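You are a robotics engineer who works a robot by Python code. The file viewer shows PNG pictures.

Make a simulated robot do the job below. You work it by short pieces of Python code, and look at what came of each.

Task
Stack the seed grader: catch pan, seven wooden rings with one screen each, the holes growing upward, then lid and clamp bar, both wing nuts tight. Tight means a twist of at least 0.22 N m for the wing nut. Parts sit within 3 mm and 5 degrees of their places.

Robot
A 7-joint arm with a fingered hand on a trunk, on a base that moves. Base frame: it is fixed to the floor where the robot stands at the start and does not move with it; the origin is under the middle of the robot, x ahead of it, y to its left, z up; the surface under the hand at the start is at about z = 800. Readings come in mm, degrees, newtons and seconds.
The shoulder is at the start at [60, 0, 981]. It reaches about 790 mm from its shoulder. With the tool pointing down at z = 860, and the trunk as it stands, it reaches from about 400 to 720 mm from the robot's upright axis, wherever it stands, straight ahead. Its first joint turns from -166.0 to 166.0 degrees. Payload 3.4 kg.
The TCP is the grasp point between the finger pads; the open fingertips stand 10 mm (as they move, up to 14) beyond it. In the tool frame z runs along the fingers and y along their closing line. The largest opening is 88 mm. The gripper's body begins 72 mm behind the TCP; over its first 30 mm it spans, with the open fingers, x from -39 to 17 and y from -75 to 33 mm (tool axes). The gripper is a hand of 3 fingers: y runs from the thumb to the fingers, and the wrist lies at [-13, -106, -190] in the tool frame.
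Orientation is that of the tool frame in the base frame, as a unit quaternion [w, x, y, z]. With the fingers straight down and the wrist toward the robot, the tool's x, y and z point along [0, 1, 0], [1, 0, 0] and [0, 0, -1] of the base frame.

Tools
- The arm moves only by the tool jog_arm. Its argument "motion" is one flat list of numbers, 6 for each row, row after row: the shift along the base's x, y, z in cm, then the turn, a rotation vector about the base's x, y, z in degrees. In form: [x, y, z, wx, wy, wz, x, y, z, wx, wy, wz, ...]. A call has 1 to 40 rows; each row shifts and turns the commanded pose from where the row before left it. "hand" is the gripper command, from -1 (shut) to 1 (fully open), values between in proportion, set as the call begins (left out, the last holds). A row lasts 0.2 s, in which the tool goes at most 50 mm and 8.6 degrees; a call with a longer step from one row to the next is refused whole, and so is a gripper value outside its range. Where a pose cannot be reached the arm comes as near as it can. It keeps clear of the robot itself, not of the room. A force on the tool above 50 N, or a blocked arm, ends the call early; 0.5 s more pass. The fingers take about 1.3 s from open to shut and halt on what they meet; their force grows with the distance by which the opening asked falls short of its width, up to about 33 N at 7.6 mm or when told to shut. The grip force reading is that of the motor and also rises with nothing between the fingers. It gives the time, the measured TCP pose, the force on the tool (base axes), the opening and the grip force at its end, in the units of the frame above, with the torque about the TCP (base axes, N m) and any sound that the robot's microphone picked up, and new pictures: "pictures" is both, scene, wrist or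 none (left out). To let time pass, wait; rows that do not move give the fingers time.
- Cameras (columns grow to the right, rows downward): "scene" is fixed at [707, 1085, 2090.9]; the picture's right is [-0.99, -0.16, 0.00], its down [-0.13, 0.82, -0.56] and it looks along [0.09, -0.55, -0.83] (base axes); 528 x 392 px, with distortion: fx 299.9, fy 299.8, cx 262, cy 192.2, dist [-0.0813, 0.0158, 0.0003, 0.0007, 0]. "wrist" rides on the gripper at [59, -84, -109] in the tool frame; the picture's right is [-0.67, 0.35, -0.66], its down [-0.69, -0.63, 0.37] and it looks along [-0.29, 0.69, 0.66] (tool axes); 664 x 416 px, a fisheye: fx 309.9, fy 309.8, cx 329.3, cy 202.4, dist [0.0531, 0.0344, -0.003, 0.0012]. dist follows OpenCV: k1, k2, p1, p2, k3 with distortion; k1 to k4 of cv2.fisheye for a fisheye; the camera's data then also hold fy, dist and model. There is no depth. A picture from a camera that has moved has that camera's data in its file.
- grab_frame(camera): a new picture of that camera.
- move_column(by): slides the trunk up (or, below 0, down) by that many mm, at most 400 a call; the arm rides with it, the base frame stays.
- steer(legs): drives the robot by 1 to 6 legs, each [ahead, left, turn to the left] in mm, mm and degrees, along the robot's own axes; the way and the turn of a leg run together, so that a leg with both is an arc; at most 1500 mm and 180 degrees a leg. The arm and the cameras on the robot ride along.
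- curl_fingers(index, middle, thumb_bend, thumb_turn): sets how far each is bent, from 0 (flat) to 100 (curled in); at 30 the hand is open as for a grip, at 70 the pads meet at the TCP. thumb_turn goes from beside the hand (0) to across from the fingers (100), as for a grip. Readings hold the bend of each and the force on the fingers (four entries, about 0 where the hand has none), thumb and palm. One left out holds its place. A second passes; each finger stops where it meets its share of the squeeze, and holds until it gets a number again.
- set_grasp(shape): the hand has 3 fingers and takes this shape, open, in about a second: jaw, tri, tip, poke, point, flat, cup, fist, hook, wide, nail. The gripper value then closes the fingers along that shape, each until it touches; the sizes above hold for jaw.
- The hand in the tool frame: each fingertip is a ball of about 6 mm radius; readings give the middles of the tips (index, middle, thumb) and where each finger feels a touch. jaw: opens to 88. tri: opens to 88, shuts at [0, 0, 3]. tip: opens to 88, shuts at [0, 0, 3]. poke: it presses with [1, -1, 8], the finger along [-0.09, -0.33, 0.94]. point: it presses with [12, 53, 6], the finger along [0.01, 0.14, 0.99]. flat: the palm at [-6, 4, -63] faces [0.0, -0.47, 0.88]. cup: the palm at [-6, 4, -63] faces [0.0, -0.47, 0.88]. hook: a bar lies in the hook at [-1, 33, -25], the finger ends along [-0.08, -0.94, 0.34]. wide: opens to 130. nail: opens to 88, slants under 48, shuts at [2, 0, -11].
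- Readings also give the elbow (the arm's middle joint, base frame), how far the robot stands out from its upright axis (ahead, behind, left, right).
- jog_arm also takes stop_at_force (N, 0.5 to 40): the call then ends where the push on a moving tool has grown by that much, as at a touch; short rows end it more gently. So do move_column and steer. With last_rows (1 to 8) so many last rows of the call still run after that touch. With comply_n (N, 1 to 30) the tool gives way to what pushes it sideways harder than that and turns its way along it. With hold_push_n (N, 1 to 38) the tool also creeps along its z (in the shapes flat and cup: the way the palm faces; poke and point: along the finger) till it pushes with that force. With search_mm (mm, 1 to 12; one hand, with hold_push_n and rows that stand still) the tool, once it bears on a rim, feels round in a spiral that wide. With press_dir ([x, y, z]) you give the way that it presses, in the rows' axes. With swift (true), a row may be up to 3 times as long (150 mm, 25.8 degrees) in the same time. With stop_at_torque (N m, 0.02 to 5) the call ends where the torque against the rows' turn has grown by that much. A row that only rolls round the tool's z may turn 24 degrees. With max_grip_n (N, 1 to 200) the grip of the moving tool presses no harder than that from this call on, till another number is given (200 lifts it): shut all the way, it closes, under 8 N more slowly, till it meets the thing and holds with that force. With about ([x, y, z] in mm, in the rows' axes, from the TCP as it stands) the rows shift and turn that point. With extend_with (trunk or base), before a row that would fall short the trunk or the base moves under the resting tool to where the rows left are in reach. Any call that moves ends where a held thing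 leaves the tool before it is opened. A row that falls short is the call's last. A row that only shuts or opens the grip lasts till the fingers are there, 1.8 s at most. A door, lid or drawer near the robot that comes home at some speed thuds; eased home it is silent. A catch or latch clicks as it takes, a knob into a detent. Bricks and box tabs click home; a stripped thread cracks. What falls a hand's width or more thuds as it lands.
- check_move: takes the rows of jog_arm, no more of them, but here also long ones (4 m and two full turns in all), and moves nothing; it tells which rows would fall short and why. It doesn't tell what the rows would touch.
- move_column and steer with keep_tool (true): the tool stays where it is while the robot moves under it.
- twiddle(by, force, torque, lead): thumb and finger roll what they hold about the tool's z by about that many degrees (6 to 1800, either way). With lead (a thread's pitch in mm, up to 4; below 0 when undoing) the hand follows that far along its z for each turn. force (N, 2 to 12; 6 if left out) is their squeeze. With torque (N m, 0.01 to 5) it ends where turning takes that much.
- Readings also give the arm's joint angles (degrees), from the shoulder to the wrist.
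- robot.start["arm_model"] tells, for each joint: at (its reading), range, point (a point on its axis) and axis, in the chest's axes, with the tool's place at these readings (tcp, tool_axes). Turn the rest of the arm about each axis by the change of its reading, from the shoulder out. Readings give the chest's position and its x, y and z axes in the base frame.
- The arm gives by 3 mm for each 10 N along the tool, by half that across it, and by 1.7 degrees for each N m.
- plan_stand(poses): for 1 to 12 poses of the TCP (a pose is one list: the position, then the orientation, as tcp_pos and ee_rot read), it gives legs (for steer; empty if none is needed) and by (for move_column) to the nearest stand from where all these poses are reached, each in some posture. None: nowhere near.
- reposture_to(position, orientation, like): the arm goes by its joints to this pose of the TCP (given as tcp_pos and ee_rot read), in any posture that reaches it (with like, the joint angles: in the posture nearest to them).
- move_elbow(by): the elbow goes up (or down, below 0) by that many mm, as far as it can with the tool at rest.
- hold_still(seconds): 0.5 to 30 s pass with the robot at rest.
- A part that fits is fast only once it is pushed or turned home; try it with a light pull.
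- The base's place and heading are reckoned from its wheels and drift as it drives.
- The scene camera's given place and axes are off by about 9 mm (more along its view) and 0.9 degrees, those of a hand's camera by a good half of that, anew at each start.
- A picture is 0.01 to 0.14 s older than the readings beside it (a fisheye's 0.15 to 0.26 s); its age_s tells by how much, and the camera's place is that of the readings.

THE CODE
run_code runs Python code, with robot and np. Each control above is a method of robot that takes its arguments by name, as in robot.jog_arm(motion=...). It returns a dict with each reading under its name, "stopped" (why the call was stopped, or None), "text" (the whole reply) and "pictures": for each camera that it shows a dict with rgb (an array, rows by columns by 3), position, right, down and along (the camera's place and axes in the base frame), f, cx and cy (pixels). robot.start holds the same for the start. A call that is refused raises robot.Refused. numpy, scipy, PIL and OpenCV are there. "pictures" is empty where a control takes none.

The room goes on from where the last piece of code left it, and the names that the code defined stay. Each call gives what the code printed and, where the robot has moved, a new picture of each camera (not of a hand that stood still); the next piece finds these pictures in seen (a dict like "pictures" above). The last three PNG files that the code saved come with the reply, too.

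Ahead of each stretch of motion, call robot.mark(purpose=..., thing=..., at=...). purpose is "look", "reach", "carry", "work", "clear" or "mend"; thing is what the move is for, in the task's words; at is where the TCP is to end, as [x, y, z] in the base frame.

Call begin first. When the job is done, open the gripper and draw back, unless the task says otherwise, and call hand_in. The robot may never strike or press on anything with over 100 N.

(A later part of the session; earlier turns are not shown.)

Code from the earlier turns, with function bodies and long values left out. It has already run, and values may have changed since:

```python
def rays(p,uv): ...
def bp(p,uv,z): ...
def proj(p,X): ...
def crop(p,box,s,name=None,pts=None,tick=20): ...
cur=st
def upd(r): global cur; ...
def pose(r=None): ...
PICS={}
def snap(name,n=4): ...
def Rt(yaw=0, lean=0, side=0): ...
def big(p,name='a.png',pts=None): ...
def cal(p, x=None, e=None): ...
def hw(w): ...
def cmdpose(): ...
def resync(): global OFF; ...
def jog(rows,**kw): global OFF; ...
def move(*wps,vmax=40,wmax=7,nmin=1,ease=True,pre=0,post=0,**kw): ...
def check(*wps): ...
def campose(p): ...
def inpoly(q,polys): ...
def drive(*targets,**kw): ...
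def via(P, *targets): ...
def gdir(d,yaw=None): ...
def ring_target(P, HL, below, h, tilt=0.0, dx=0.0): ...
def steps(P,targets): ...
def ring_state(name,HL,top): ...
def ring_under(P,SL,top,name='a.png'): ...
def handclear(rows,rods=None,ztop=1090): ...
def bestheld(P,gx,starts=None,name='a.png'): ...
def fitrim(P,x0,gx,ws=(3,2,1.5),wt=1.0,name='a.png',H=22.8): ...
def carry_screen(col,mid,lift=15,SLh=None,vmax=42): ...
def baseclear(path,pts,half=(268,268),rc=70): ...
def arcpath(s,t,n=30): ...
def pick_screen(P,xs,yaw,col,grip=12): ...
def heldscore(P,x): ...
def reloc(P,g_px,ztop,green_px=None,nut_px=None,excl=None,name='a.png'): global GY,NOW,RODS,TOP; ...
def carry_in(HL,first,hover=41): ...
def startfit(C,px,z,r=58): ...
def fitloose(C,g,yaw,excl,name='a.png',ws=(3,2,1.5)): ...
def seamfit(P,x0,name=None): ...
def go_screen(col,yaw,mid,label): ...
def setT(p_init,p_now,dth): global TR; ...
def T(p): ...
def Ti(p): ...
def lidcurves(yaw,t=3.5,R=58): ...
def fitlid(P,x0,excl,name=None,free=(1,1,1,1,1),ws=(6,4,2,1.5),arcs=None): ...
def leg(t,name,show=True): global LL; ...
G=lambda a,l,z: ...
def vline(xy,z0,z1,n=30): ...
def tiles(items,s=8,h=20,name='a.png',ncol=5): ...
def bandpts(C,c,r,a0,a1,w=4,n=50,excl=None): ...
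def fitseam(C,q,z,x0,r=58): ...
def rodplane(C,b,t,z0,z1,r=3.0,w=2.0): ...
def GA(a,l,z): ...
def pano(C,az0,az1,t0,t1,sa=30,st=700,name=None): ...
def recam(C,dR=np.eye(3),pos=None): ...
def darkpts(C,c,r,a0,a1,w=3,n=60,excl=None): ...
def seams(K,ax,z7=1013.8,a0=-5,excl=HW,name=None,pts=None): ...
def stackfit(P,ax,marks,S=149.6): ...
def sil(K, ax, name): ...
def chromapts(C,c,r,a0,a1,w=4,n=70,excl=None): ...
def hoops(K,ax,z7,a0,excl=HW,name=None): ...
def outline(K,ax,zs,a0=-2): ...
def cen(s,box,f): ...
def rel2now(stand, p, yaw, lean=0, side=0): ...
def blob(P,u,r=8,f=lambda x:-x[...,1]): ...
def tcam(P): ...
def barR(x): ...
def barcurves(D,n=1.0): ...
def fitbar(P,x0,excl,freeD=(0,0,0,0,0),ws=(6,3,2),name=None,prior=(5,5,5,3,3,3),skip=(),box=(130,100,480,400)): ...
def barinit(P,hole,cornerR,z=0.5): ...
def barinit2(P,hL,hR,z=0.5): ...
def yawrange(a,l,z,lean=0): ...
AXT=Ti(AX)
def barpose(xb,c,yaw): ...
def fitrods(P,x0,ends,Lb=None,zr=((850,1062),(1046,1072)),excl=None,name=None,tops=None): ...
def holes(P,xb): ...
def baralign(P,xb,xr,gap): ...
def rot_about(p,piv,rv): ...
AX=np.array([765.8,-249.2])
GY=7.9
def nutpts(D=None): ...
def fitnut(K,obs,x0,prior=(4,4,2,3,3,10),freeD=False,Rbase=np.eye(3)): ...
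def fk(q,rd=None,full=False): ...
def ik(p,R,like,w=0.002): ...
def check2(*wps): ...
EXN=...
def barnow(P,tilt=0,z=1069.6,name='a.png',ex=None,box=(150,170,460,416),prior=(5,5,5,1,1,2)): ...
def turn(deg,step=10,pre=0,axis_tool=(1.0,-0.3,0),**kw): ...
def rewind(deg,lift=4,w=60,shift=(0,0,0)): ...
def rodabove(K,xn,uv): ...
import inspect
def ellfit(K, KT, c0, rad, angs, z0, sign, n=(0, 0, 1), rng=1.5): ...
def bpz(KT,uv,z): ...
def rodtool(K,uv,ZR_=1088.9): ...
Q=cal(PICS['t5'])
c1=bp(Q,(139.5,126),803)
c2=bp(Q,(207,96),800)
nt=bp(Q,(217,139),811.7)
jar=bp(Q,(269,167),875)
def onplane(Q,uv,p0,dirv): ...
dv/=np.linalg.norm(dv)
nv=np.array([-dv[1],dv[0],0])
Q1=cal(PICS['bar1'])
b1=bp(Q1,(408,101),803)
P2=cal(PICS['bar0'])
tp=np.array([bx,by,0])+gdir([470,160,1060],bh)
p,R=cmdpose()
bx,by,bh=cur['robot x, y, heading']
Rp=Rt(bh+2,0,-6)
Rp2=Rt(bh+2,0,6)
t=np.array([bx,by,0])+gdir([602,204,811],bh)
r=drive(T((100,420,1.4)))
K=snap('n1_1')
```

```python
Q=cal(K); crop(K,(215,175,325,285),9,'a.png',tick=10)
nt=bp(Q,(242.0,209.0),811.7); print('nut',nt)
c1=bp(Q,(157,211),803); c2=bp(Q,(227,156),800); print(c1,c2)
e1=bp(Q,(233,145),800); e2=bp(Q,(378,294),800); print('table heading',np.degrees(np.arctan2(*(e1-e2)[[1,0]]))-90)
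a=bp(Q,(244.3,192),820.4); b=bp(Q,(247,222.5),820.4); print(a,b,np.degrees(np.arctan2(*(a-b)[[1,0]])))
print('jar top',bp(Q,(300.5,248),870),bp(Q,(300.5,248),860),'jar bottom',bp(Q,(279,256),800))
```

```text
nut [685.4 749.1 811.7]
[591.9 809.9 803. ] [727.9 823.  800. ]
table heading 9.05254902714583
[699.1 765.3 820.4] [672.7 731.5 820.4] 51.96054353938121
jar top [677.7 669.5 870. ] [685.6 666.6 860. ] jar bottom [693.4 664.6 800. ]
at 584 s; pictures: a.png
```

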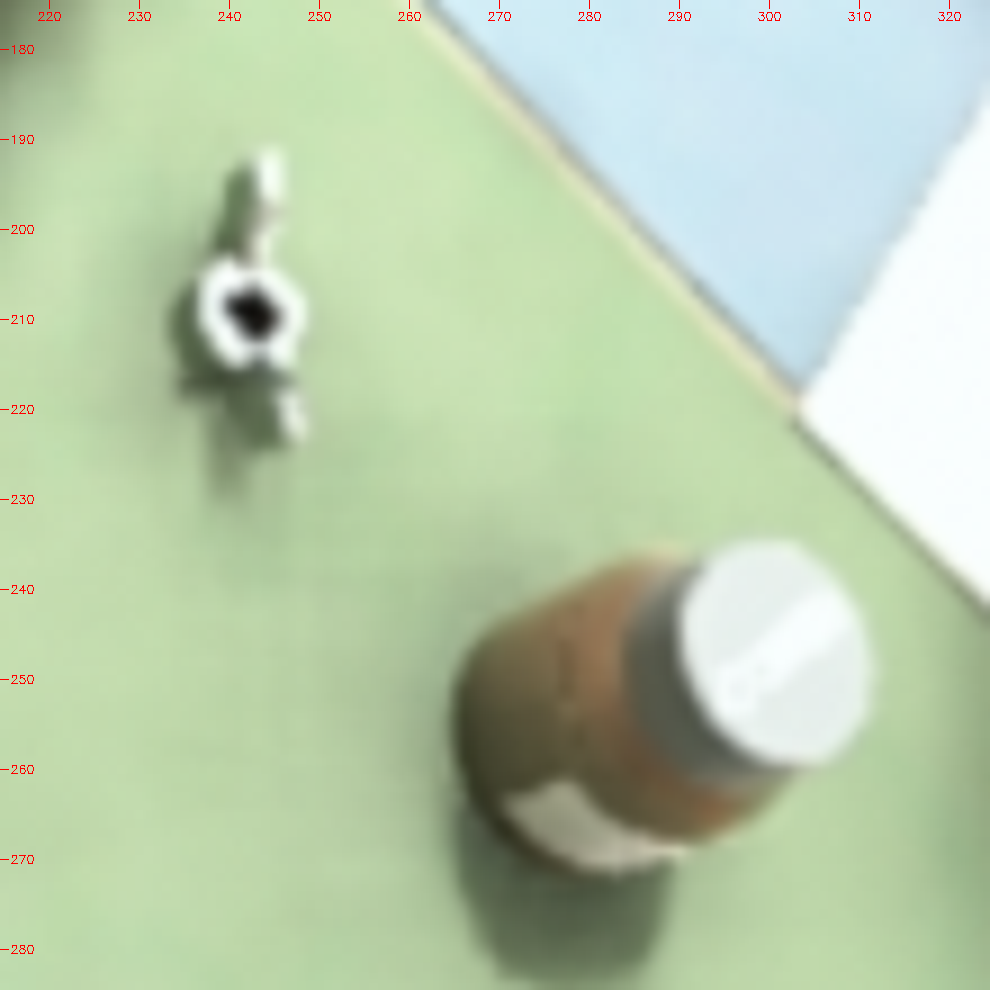

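```python
Rp=Rt(7,0,7); N1=nt.copy()
g=N1-Rp@np.array([0.5,0,-0.7]); print(g)
robot.mark(purpose="reach",thing="wing nut",at=[float(v) for v in g])
wps=via(K,(g+[-45,-12,115],Rt(8,0,5)),(g+[0,0,33],Rp))
check(*wps)
print(ik(g,Rp,np.array(cur['joint angles'])))
r=move(*wps,vmax=38,post=2,hand=hw(38)); print(r['joint angles'])
K=snap('n1_2'); big(K,'a.png'); crop(K,(250,200,400,350),7,'b.png',tick=10)
```

```text
[685.4 748.6 810.9]
every row is in reach
fingertips at the last pose, as now bent (base frame): [[711.0, 757.0, 841.0], [713.0, 743.0, 840.0], [659.0, 746.0, 842.0]]
[-46.5  69.5 -43.1  79.1 -91.9 -20.  143.8]
t=586.4 p=[688.2 748.5 843.8] ypl=[ 7.1 -0.1  7.1] F=[-0.7, 0.6, -0.8] T=[-0.03, 0.0, 0.0] w=38.6 g=0.1 stop=None
   meas-cmd [ 3.1  0.5 -0.5] rot [0.1 0.1 0.1] ff [0.0, 0.1, 0.1, 0.0, 0.1, 0.1] touch None
[-25.4, 54.7, -11.0, 81.3, 3.3, 7.9, 22.8]
at 586 s; pictures: scene, wrist, a.png, b.png
```

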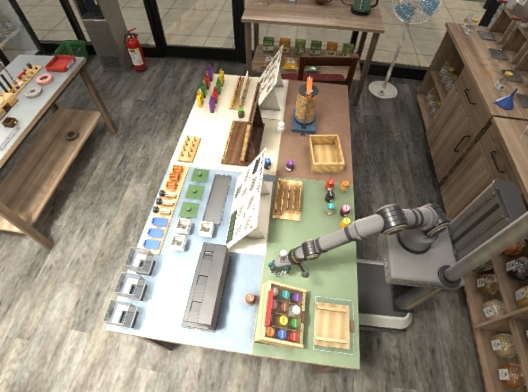

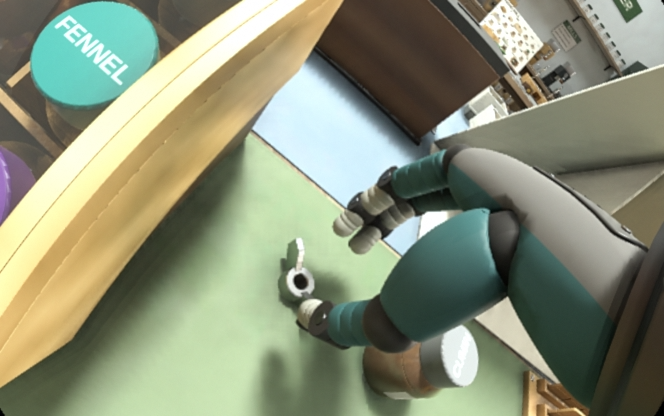

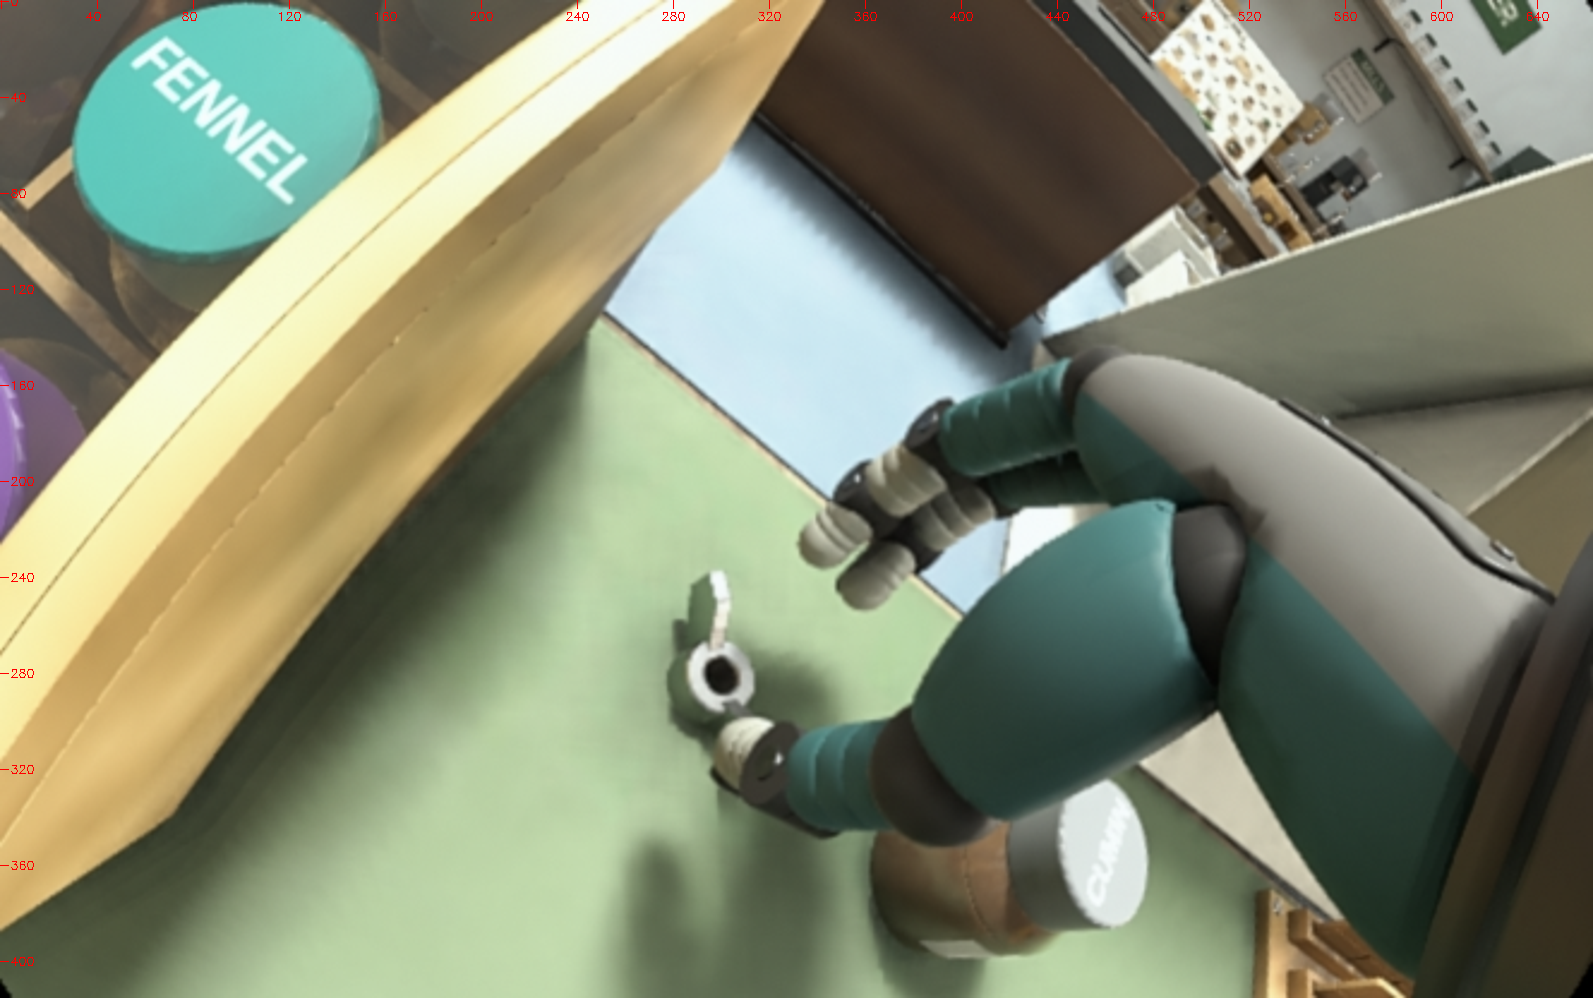

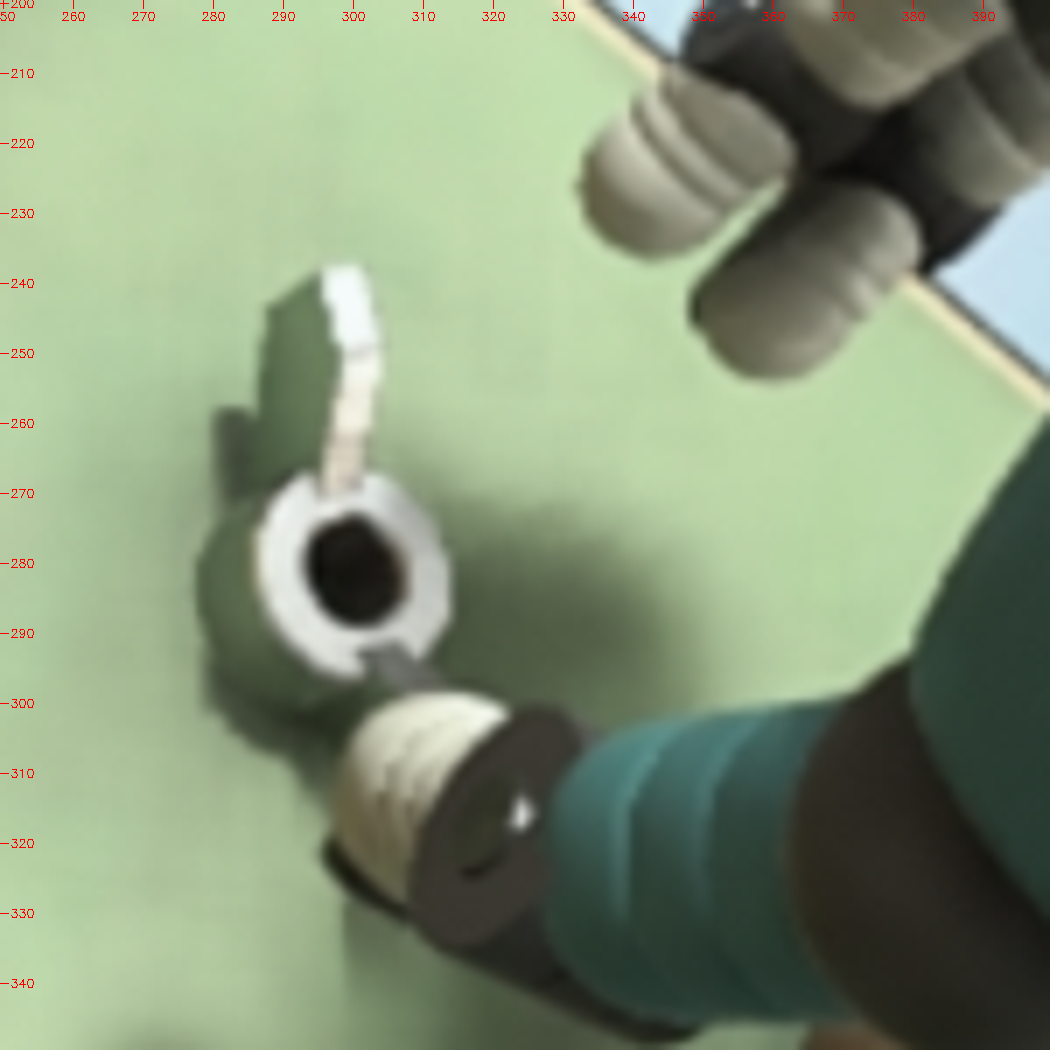

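```python
Q2=cal(K); N1=bp(Q2,(300.2,281.1),811.7); print(N1, campose(K)[0], Q2['position'])
w=bp(Q2,(298.5,237.8),820.4); print('wing',w-N1,np.degrees(np.arctan2(*(w-N1)[[1,0]])))
c1=bp(Q2,(73,339),803); c2=bp(Q2,(245,139),800); print(c1,c2)
dv=(c2-c1); dv[2]=0; dv/=np.linalg.norm(dv); nv=np.array([-dv[1],dv[0],0])
E=[onplane(Q2,uv,c1,dv) for uv in [(0,268),(60,200),(130,130),(220,55),(300,0)]]
for X in E: print(X, ((X-c1)@dv).round())
g=N1-Rp@np.array([0.5,0,-0.7]); cam=g+Rp@np.array([63.7,-80,-103]); print('cam',cam,(cam-c1)@dv,(cam-c1)@nv)
print(cur['fingertips'])
```

```text
[688.3 748.3 811.7] [687.3 747.2 844.3] [601.8 787.3 954.3]
wing [13.7 17.3  8.7] 51.593819838568784
[593.7 808.2 803. ] [743.  833.3 800. ]
[597.7 808.9 903.3] 4.0
[610.3 811.  905.8] 17.0
[625.6 813.6 909.3] 32.0
[648.8 817.5 915. ] 56.0
[679.2 822.6 922.8] 87.0
cam [602.8 788.5 920.9] 5.691401795923382 -20.959440848575206
[[5.2, 25.1, 2.7], [-8.9, 25.3, 2.8], [-0.8, -26.1, 2.0]]
at 586 s; pictures: none, as the robot has not moved
```

```python
QA=cal(PICS['n1_1']); QB=Q2
# known profile: z=877 at a=-31, 940 at a=124 ; unknown lateral offset l and heading
def edge(l,hd,dz=0):
    d=np.array([np.cos(np.radians(hd)),np.sin(np.radians(hd)),0]); n=np.array([-d[1],d[0],0])
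    a=np.linspace(-31,124,32); return np.array([c1[0],c1[1],0])+a[:,None]*d+l*n+np.c_[0*a,0*a,877+dz+(a+31)*63/155]
crop(PICS['n1_2'],(0,0,380,416),3.2,'a.png',pts=np.vstack([proj(QB,edge(l,9.3)) for l in (0,5,10)]),tick=40)
crop(PICS['n1_1'],(130,70,290,230),6,'b.png',pts=np.vstack([proj(QA,edge(l,9.3)) for l in (0,5,10)]),tick=20)
```

```text
at 586 s; pictures: a.png, b.png
```

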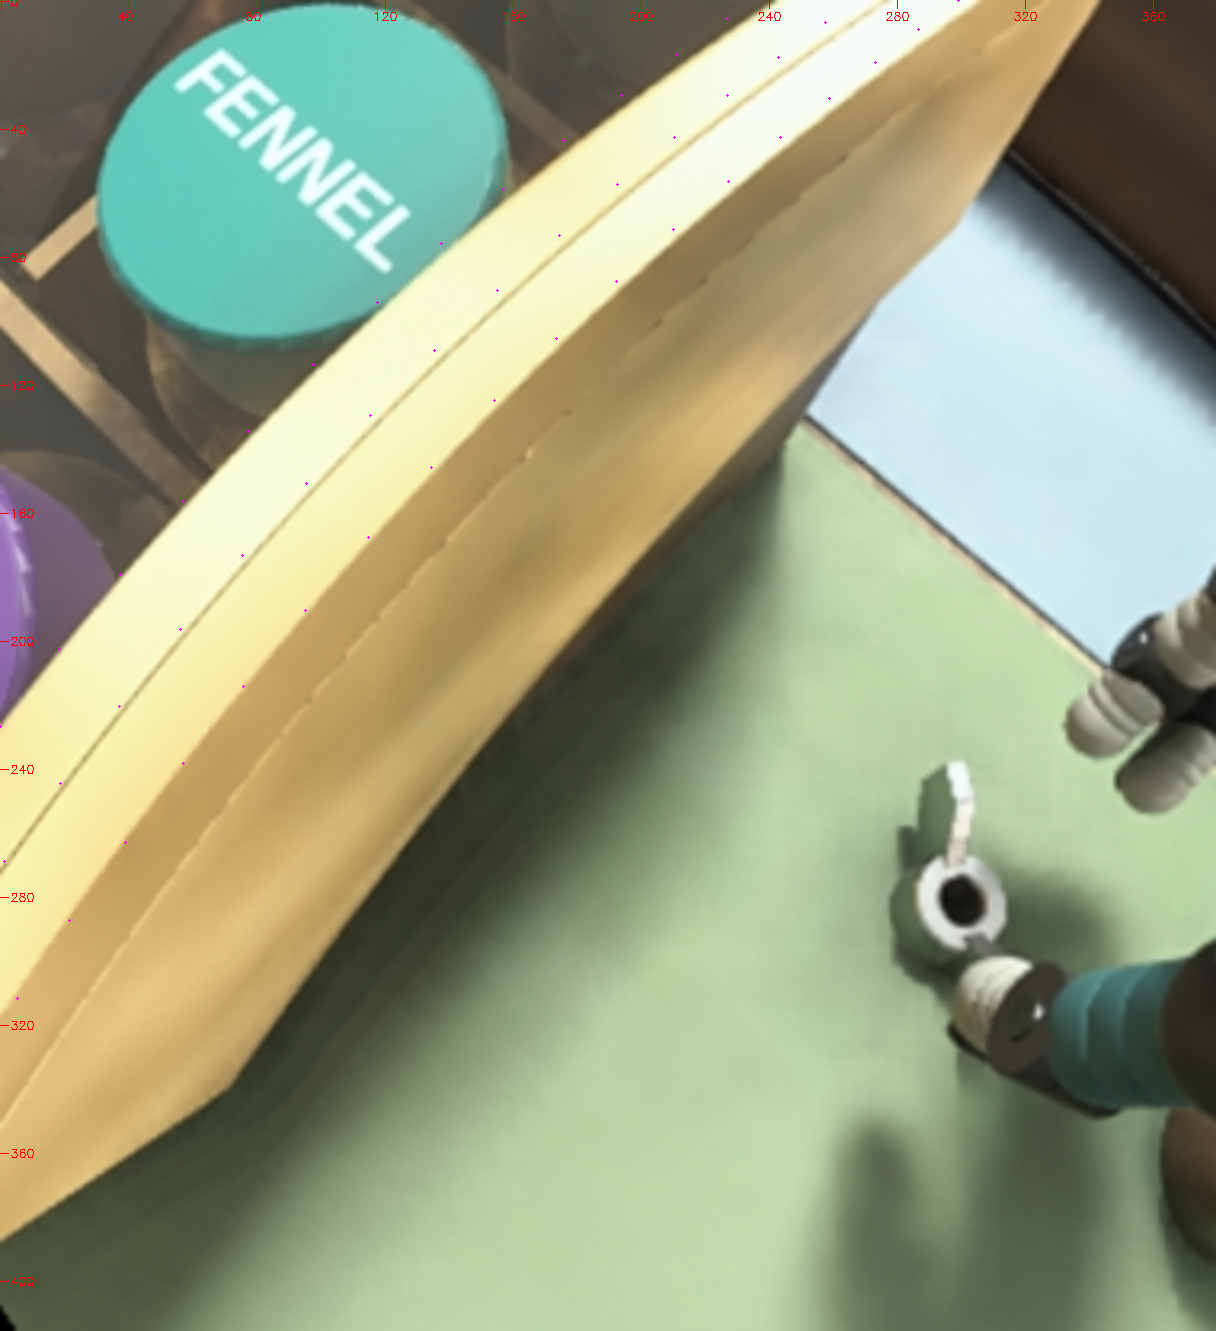

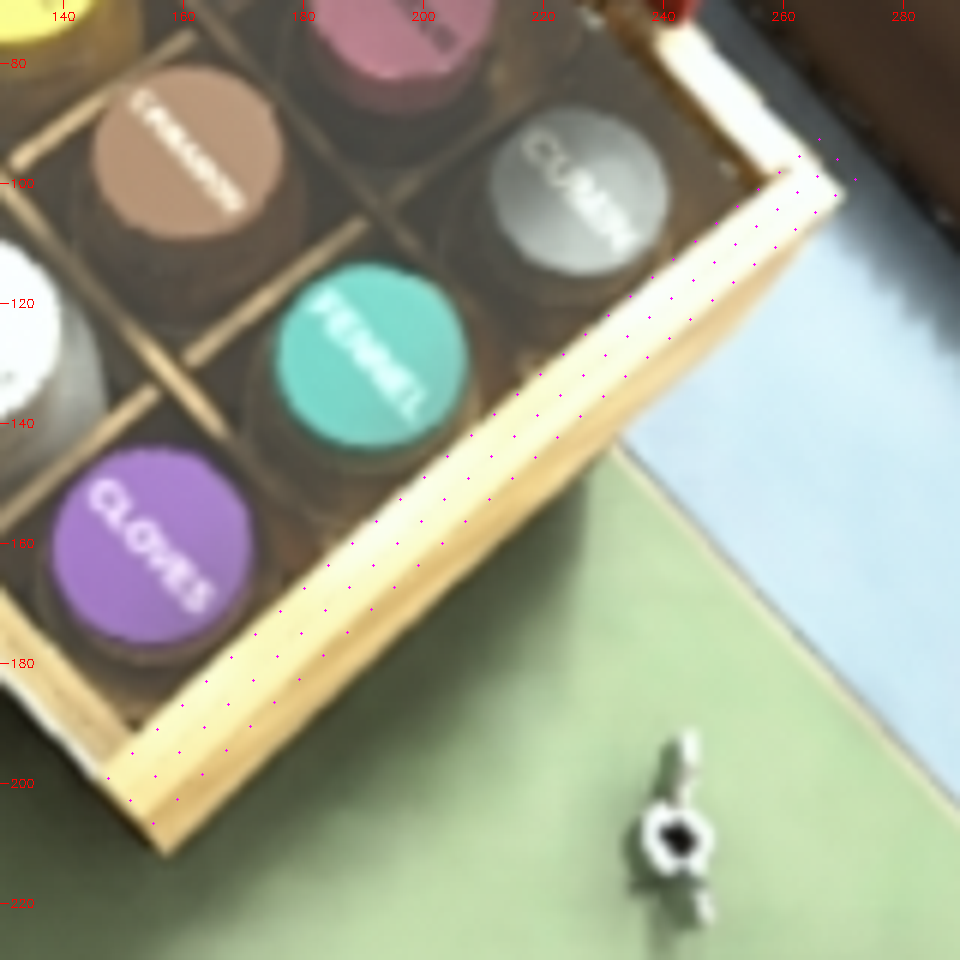

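```python
g=N1-Rp@np.array([0.5,0,-0.5]); 
r=move(*via(K,g),vmax=6,post=1,stop_at_force=3.5); print(r['joint angles'])
K=snap('n1_3'); crop(K,(270,200,420,350),7,'b.png',tick=10)
```

```text
t=588.3 p=[686.4 749.5 811. ] ypl=[ 7.1 -0.   7.2] F=[-0.1, 0.0, 1.1] T=[0.0, -0.01, 0.03] w=38.6 g=0.0 stop=None
   meas-cmd [ 0.3  0.8 -0.2] rot [0.1 0.1 0.1] ff [0.0, 1.0, 0.0, 0.0, 0.1, 0.1] touch [None, [-12.8, 22.7, 9.5], None]
[-25.2, 59.9, -10.8, 78.8, 3.7, 5.1, 23.3]
at 588 s; pictures: scene, wrist, b.png
```

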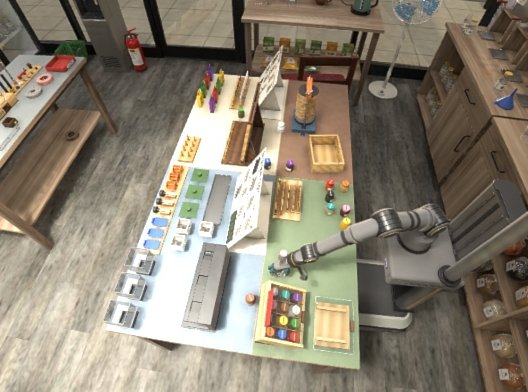

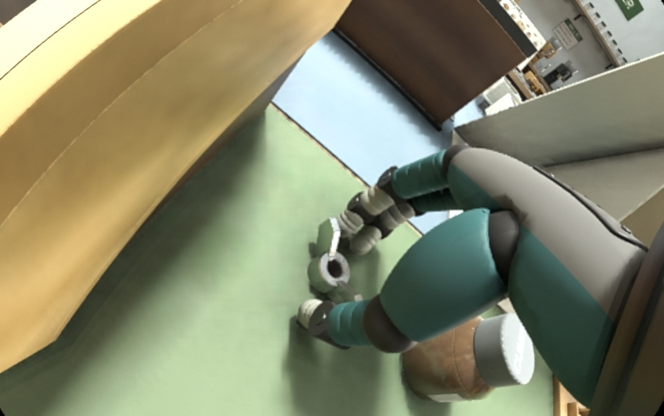

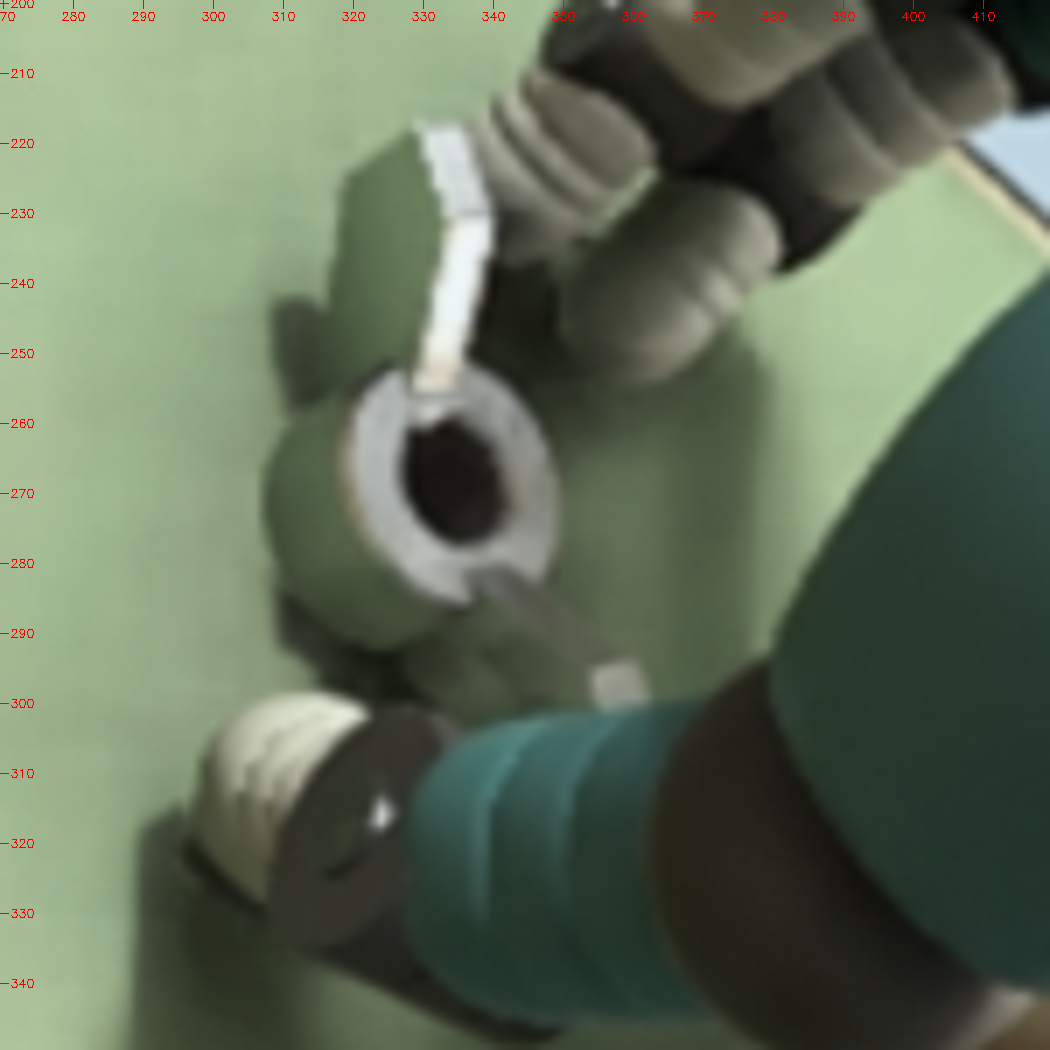

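```python
KT=tcam(K); Rb=pose()[1].T@Rt(51.6-90)
obs={'c':(334.5,268.2),'Lof':(336.0,217.3),'Lon':(329.5,217.6),'Lif':(339.8,230.3),'Lin':(333.3,231.0),'Lln':(318.8,225.5)}
x=fitnut(KT,obs,[0,0,0,0,0,0],Rbase=Rb,prior=(4,4,1,1,1,5)); print(bpz(KT,(334.5,268.2),-0.5))
r=jog([[0,0,0.03,0,0,0]]+[[0]*6]*7,hand=-1,max_grip_n=12); print(r['fingertips'])
K=snap('n1_4'); crop(K,(270,200,420,350),7,'b.png',tick=10)
```

```text
nut [0.58, -1.25, -0.23, 0.74, -0.42, 0.27] rms 0.33
[ 0.7 -1.5 -0.5]
t=591.2 p=[686.  749.6 810.3] ypl=[ 7.1 -0.1  7.2] F=[-1.1, 0.0, 0.2] T=[-0.01, 0.0, 0.0] w=12.4 g=12.3 stop=None
   meas-cmd [-0.1  0.9 -1.2] rot [0.2 0.1 0.1] ff [8.4, 2.7, 0.1, 0.0, 10.8, 0.0] touch [[3.4, 8.6, 3.4], [-6.5, 7.8, 2.2], [-0.4, -7.9, 2.6]]
[[6.4, 11.8, 2.9], [-9.1, 9.7, 3.5], [0.3, -12.2, 2.0]]
at 591 s; pictures: scene, wrist, b.png
```

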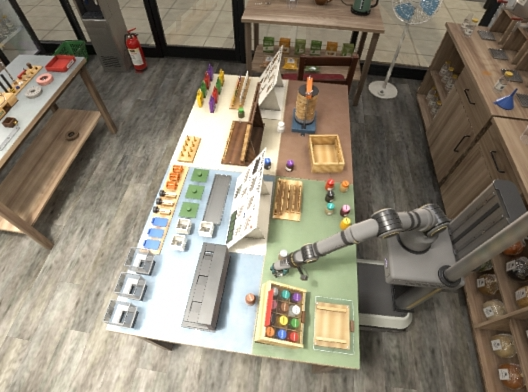

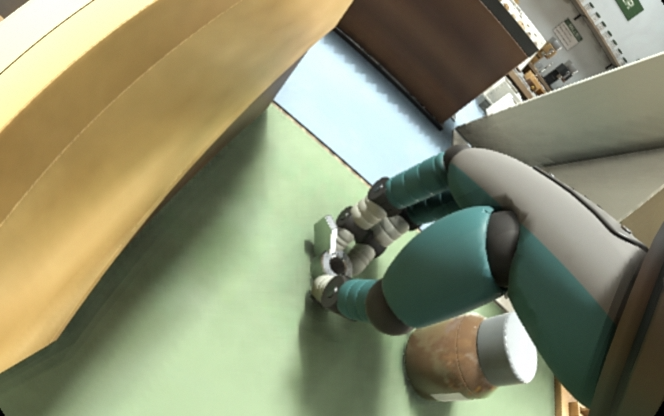

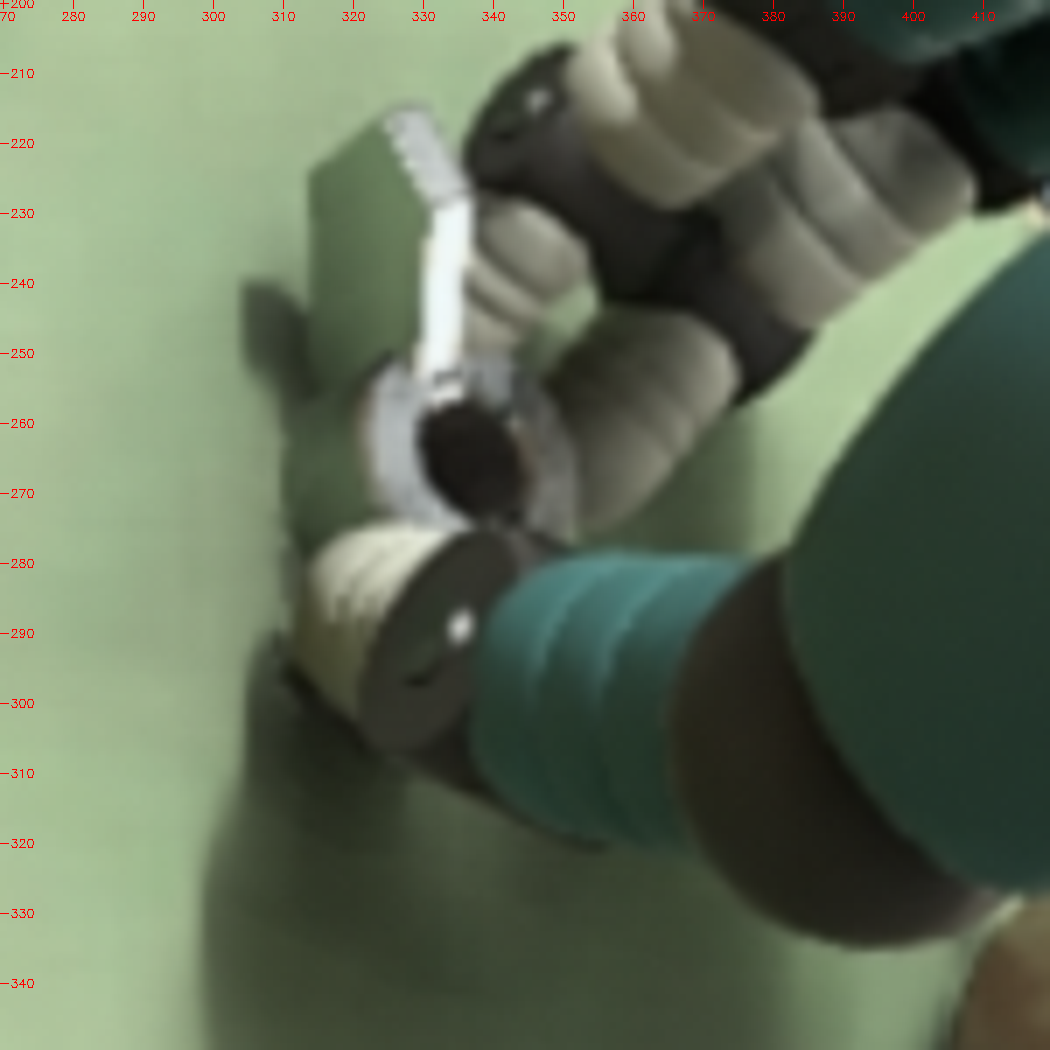

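```python
bx,by,bh=cur['robot x, y, heading']
tp=np.array([bx,by,0])+gdir([535,-50,1135],bh)
robot.mark(purpose="carry",thing="wing nut",at=[float(v) for v in GA(0,-74,1082)])
p,R=cmdpose()
wps=[(p+[0,0,25],R),(p+[-5,-5,80],R),(p+[-20,-70,230],Rt(28,0,7)),(tp,Rt(bh+72,0,7))]
check(*wps)
r=move(*wps,vmax=36,wmax=7,post=2); print(r['joint angles'],r['fingertips'],r["joints allow a turn about the tool's z of"])
K=snap('n1_5'); crop(K,(270,200,420,350),7,'b.png',tick=10)
```

```text
every row is in reach
fingertips at the last pose, as now bent (base frame): [[635.0, 520.0, 1133.0], [648.0, 516.0, 1131.0], [636.0, 495.0, 1133.0]]
t=595.8 p=[ 637.6  505.1 1136.4] ypl=[80.5  0.1  7.3] F=[-0.5, -0.3, -0.3] T=[0.04, 0.03, -0.03] w=11.8 g=12.4 stop=None
   meas-cmd [-0.  -1.4  0.8] rot [ 0.1  0.2 -0. ] ff [9.1, 2.7, 0.0, 0.1, 10.0, 0.0] touch [[4.4, 8.2, 3.6], [-6.6, 7.0, 3.3], [0.4, -9.5, 1.2]]
[34.5, 42.9, 32.5, 48.6, 16.2, 93.6, -77.7] [[4.7, 11.0, 2.9], [-9.1, 9.7, 3.5], [0.0, -13.3, 1.6]] [180.0, -10.0]
at 596 s; pictures: scene, wrist, b.png
```

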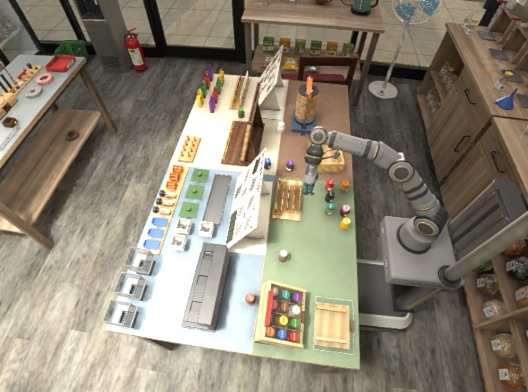

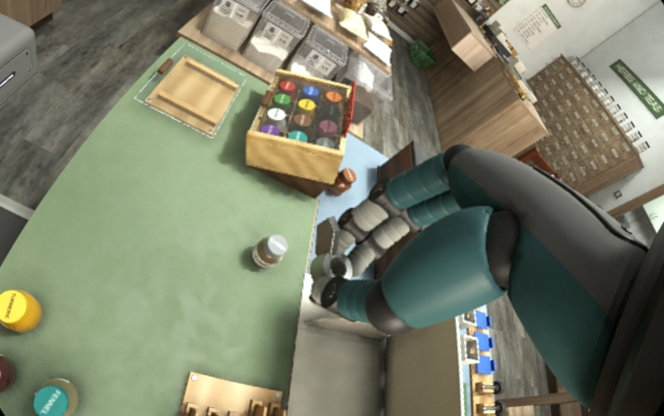

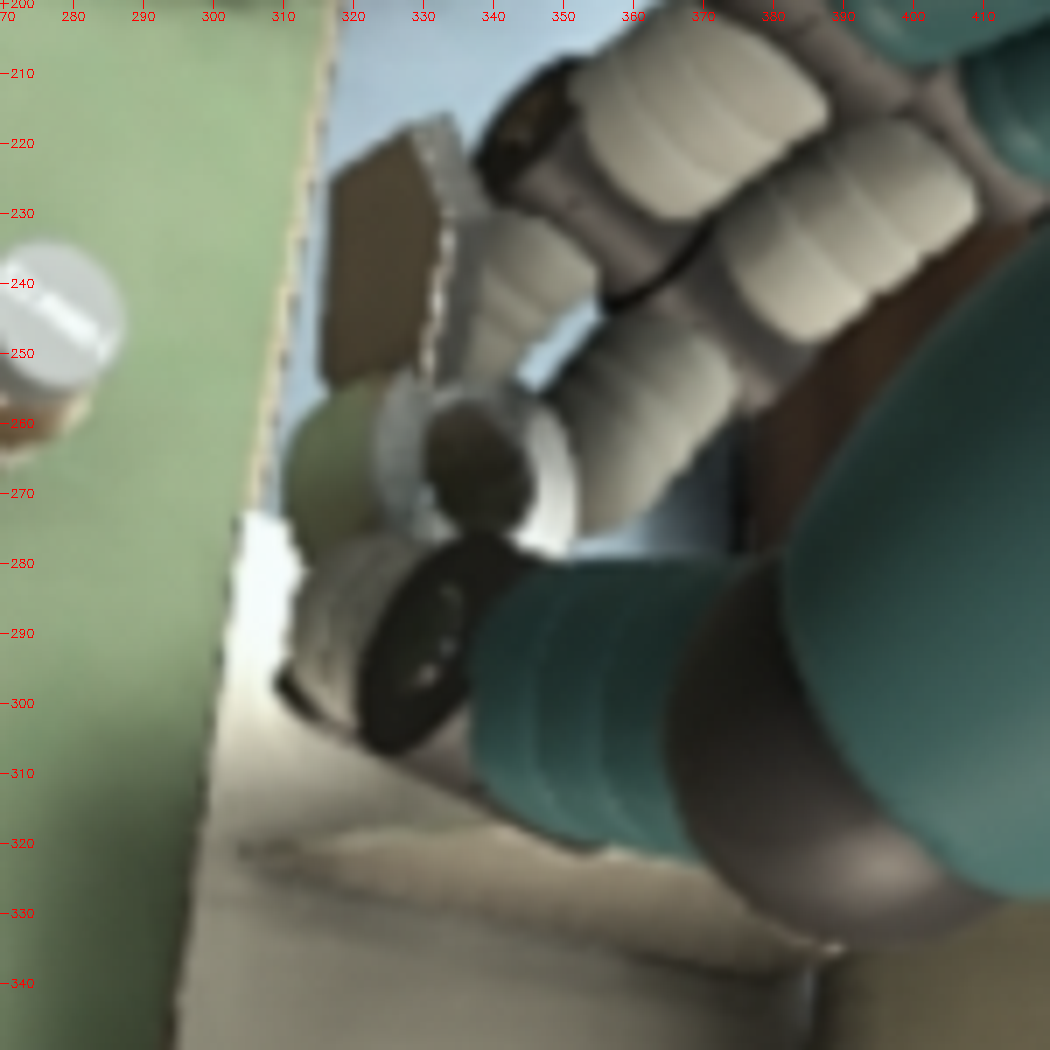

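```python
setT((697,639),N1,9.1-1.4); print(Ti(cur['robot x, y, heading'][:2]))
tg=T((95,-400,1.4)); print(tg)
robot.mark(purpose="carry",thing="wing nut",at=[float(v) for v in (*T((677,-446)),1082)])
r=drive(tg)
upd(robot.hold_still(seconds=0.5)); resync()
K=snap('n1_6'); big(K,'a.png'); print(T(AXT))
```

```text
[ 79.3 449.2]
(np.float64(230.9), np.float64(-362.0), 9.1)
[[-0.7, -849.4, 0.6]]
t=600.4 p=[ 771.  -338.4 1134.6] ypl=[80.7 -0.   7.4] F=[0.5, -0.8, -0.2] T=[0.03, 0.01, 0.0] w=11.9 g=12.5 stop=None
   base [237.3, -368.9, 8.8] [583.0, 269.0, 265.0, 260.0] [34.3, 43.3, 32.4, 48.0, 16.1, 93.8, -77.6]
[ 801.9 -256.4]
at 601 s; pictures: scene, wrist, a.png
```

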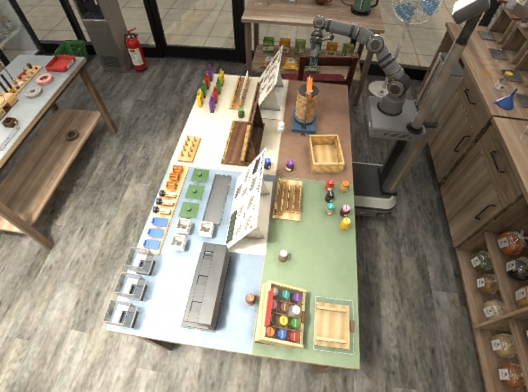

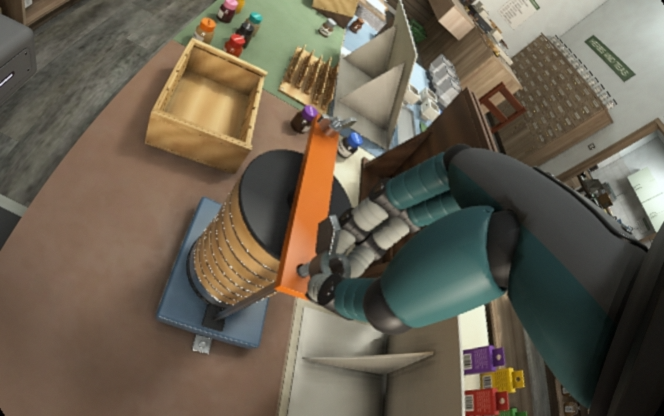

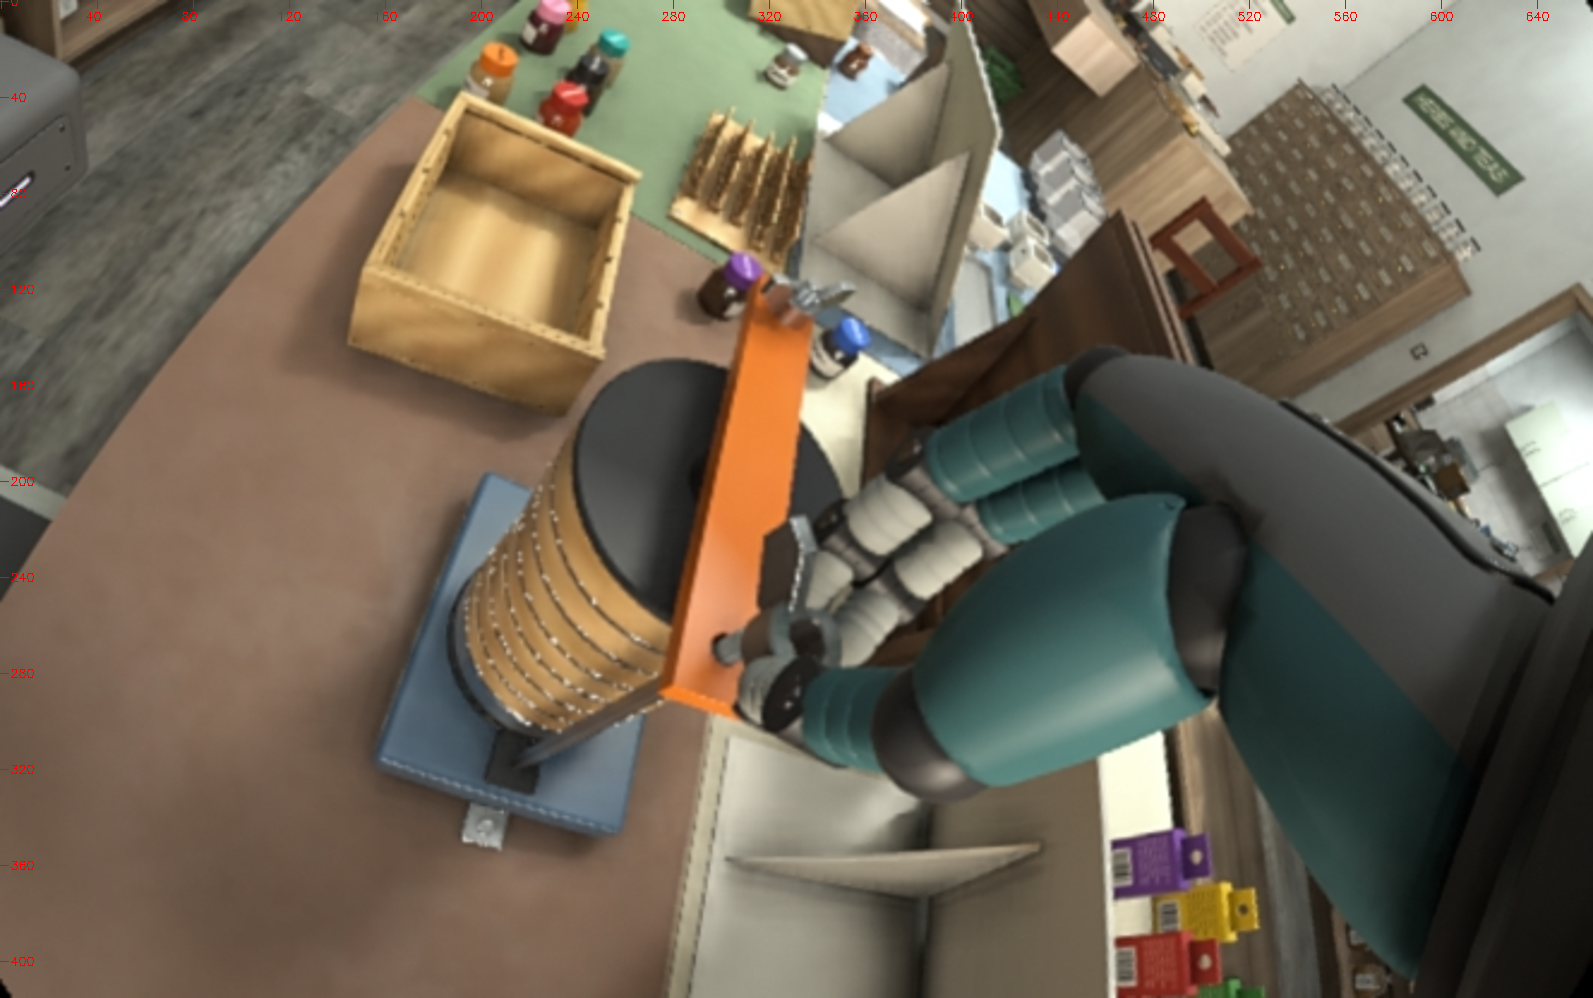

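```python
Q=cal(K); hR=bp(Q,(301.7,269.8),1071.0); hL=bp(Q,(328.5,130.0),1068.5); print(hR,hL,np.linalg.norm(hR-hL))
AX0,GY0=AX,GY
dd=hL-hR; GY=float(np.degrees(np.arctan2(dd[1],dd[0]))-90); AX=(hR+gdir([0,74,0],GY))[:2]; print(AX,GY)
print(EXN)
EXR=[np.array([[310,210],[345,200],[470,130],[664,130],[664,416],[380,416],[305,300],[305,275],[310,250]]),np.array([[312,105],[365,105],[365,140],[312,140]])]
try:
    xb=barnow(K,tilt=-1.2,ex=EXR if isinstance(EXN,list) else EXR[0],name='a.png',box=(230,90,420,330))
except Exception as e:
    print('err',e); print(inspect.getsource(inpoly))
crop(K,(285,200,385,310),10,'b.png',tick=10)
```

```text
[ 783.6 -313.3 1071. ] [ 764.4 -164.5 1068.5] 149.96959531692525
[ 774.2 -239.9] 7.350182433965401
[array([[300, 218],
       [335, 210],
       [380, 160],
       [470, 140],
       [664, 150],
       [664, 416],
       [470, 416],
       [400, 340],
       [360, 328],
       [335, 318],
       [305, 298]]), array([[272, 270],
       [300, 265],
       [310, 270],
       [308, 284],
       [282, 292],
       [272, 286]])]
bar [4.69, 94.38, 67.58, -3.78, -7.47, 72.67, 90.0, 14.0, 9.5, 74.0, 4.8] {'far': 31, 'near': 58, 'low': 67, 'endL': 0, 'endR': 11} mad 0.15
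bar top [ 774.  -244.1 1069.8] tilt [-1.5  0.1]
at 601 s; pictures: a.png, b.png
```

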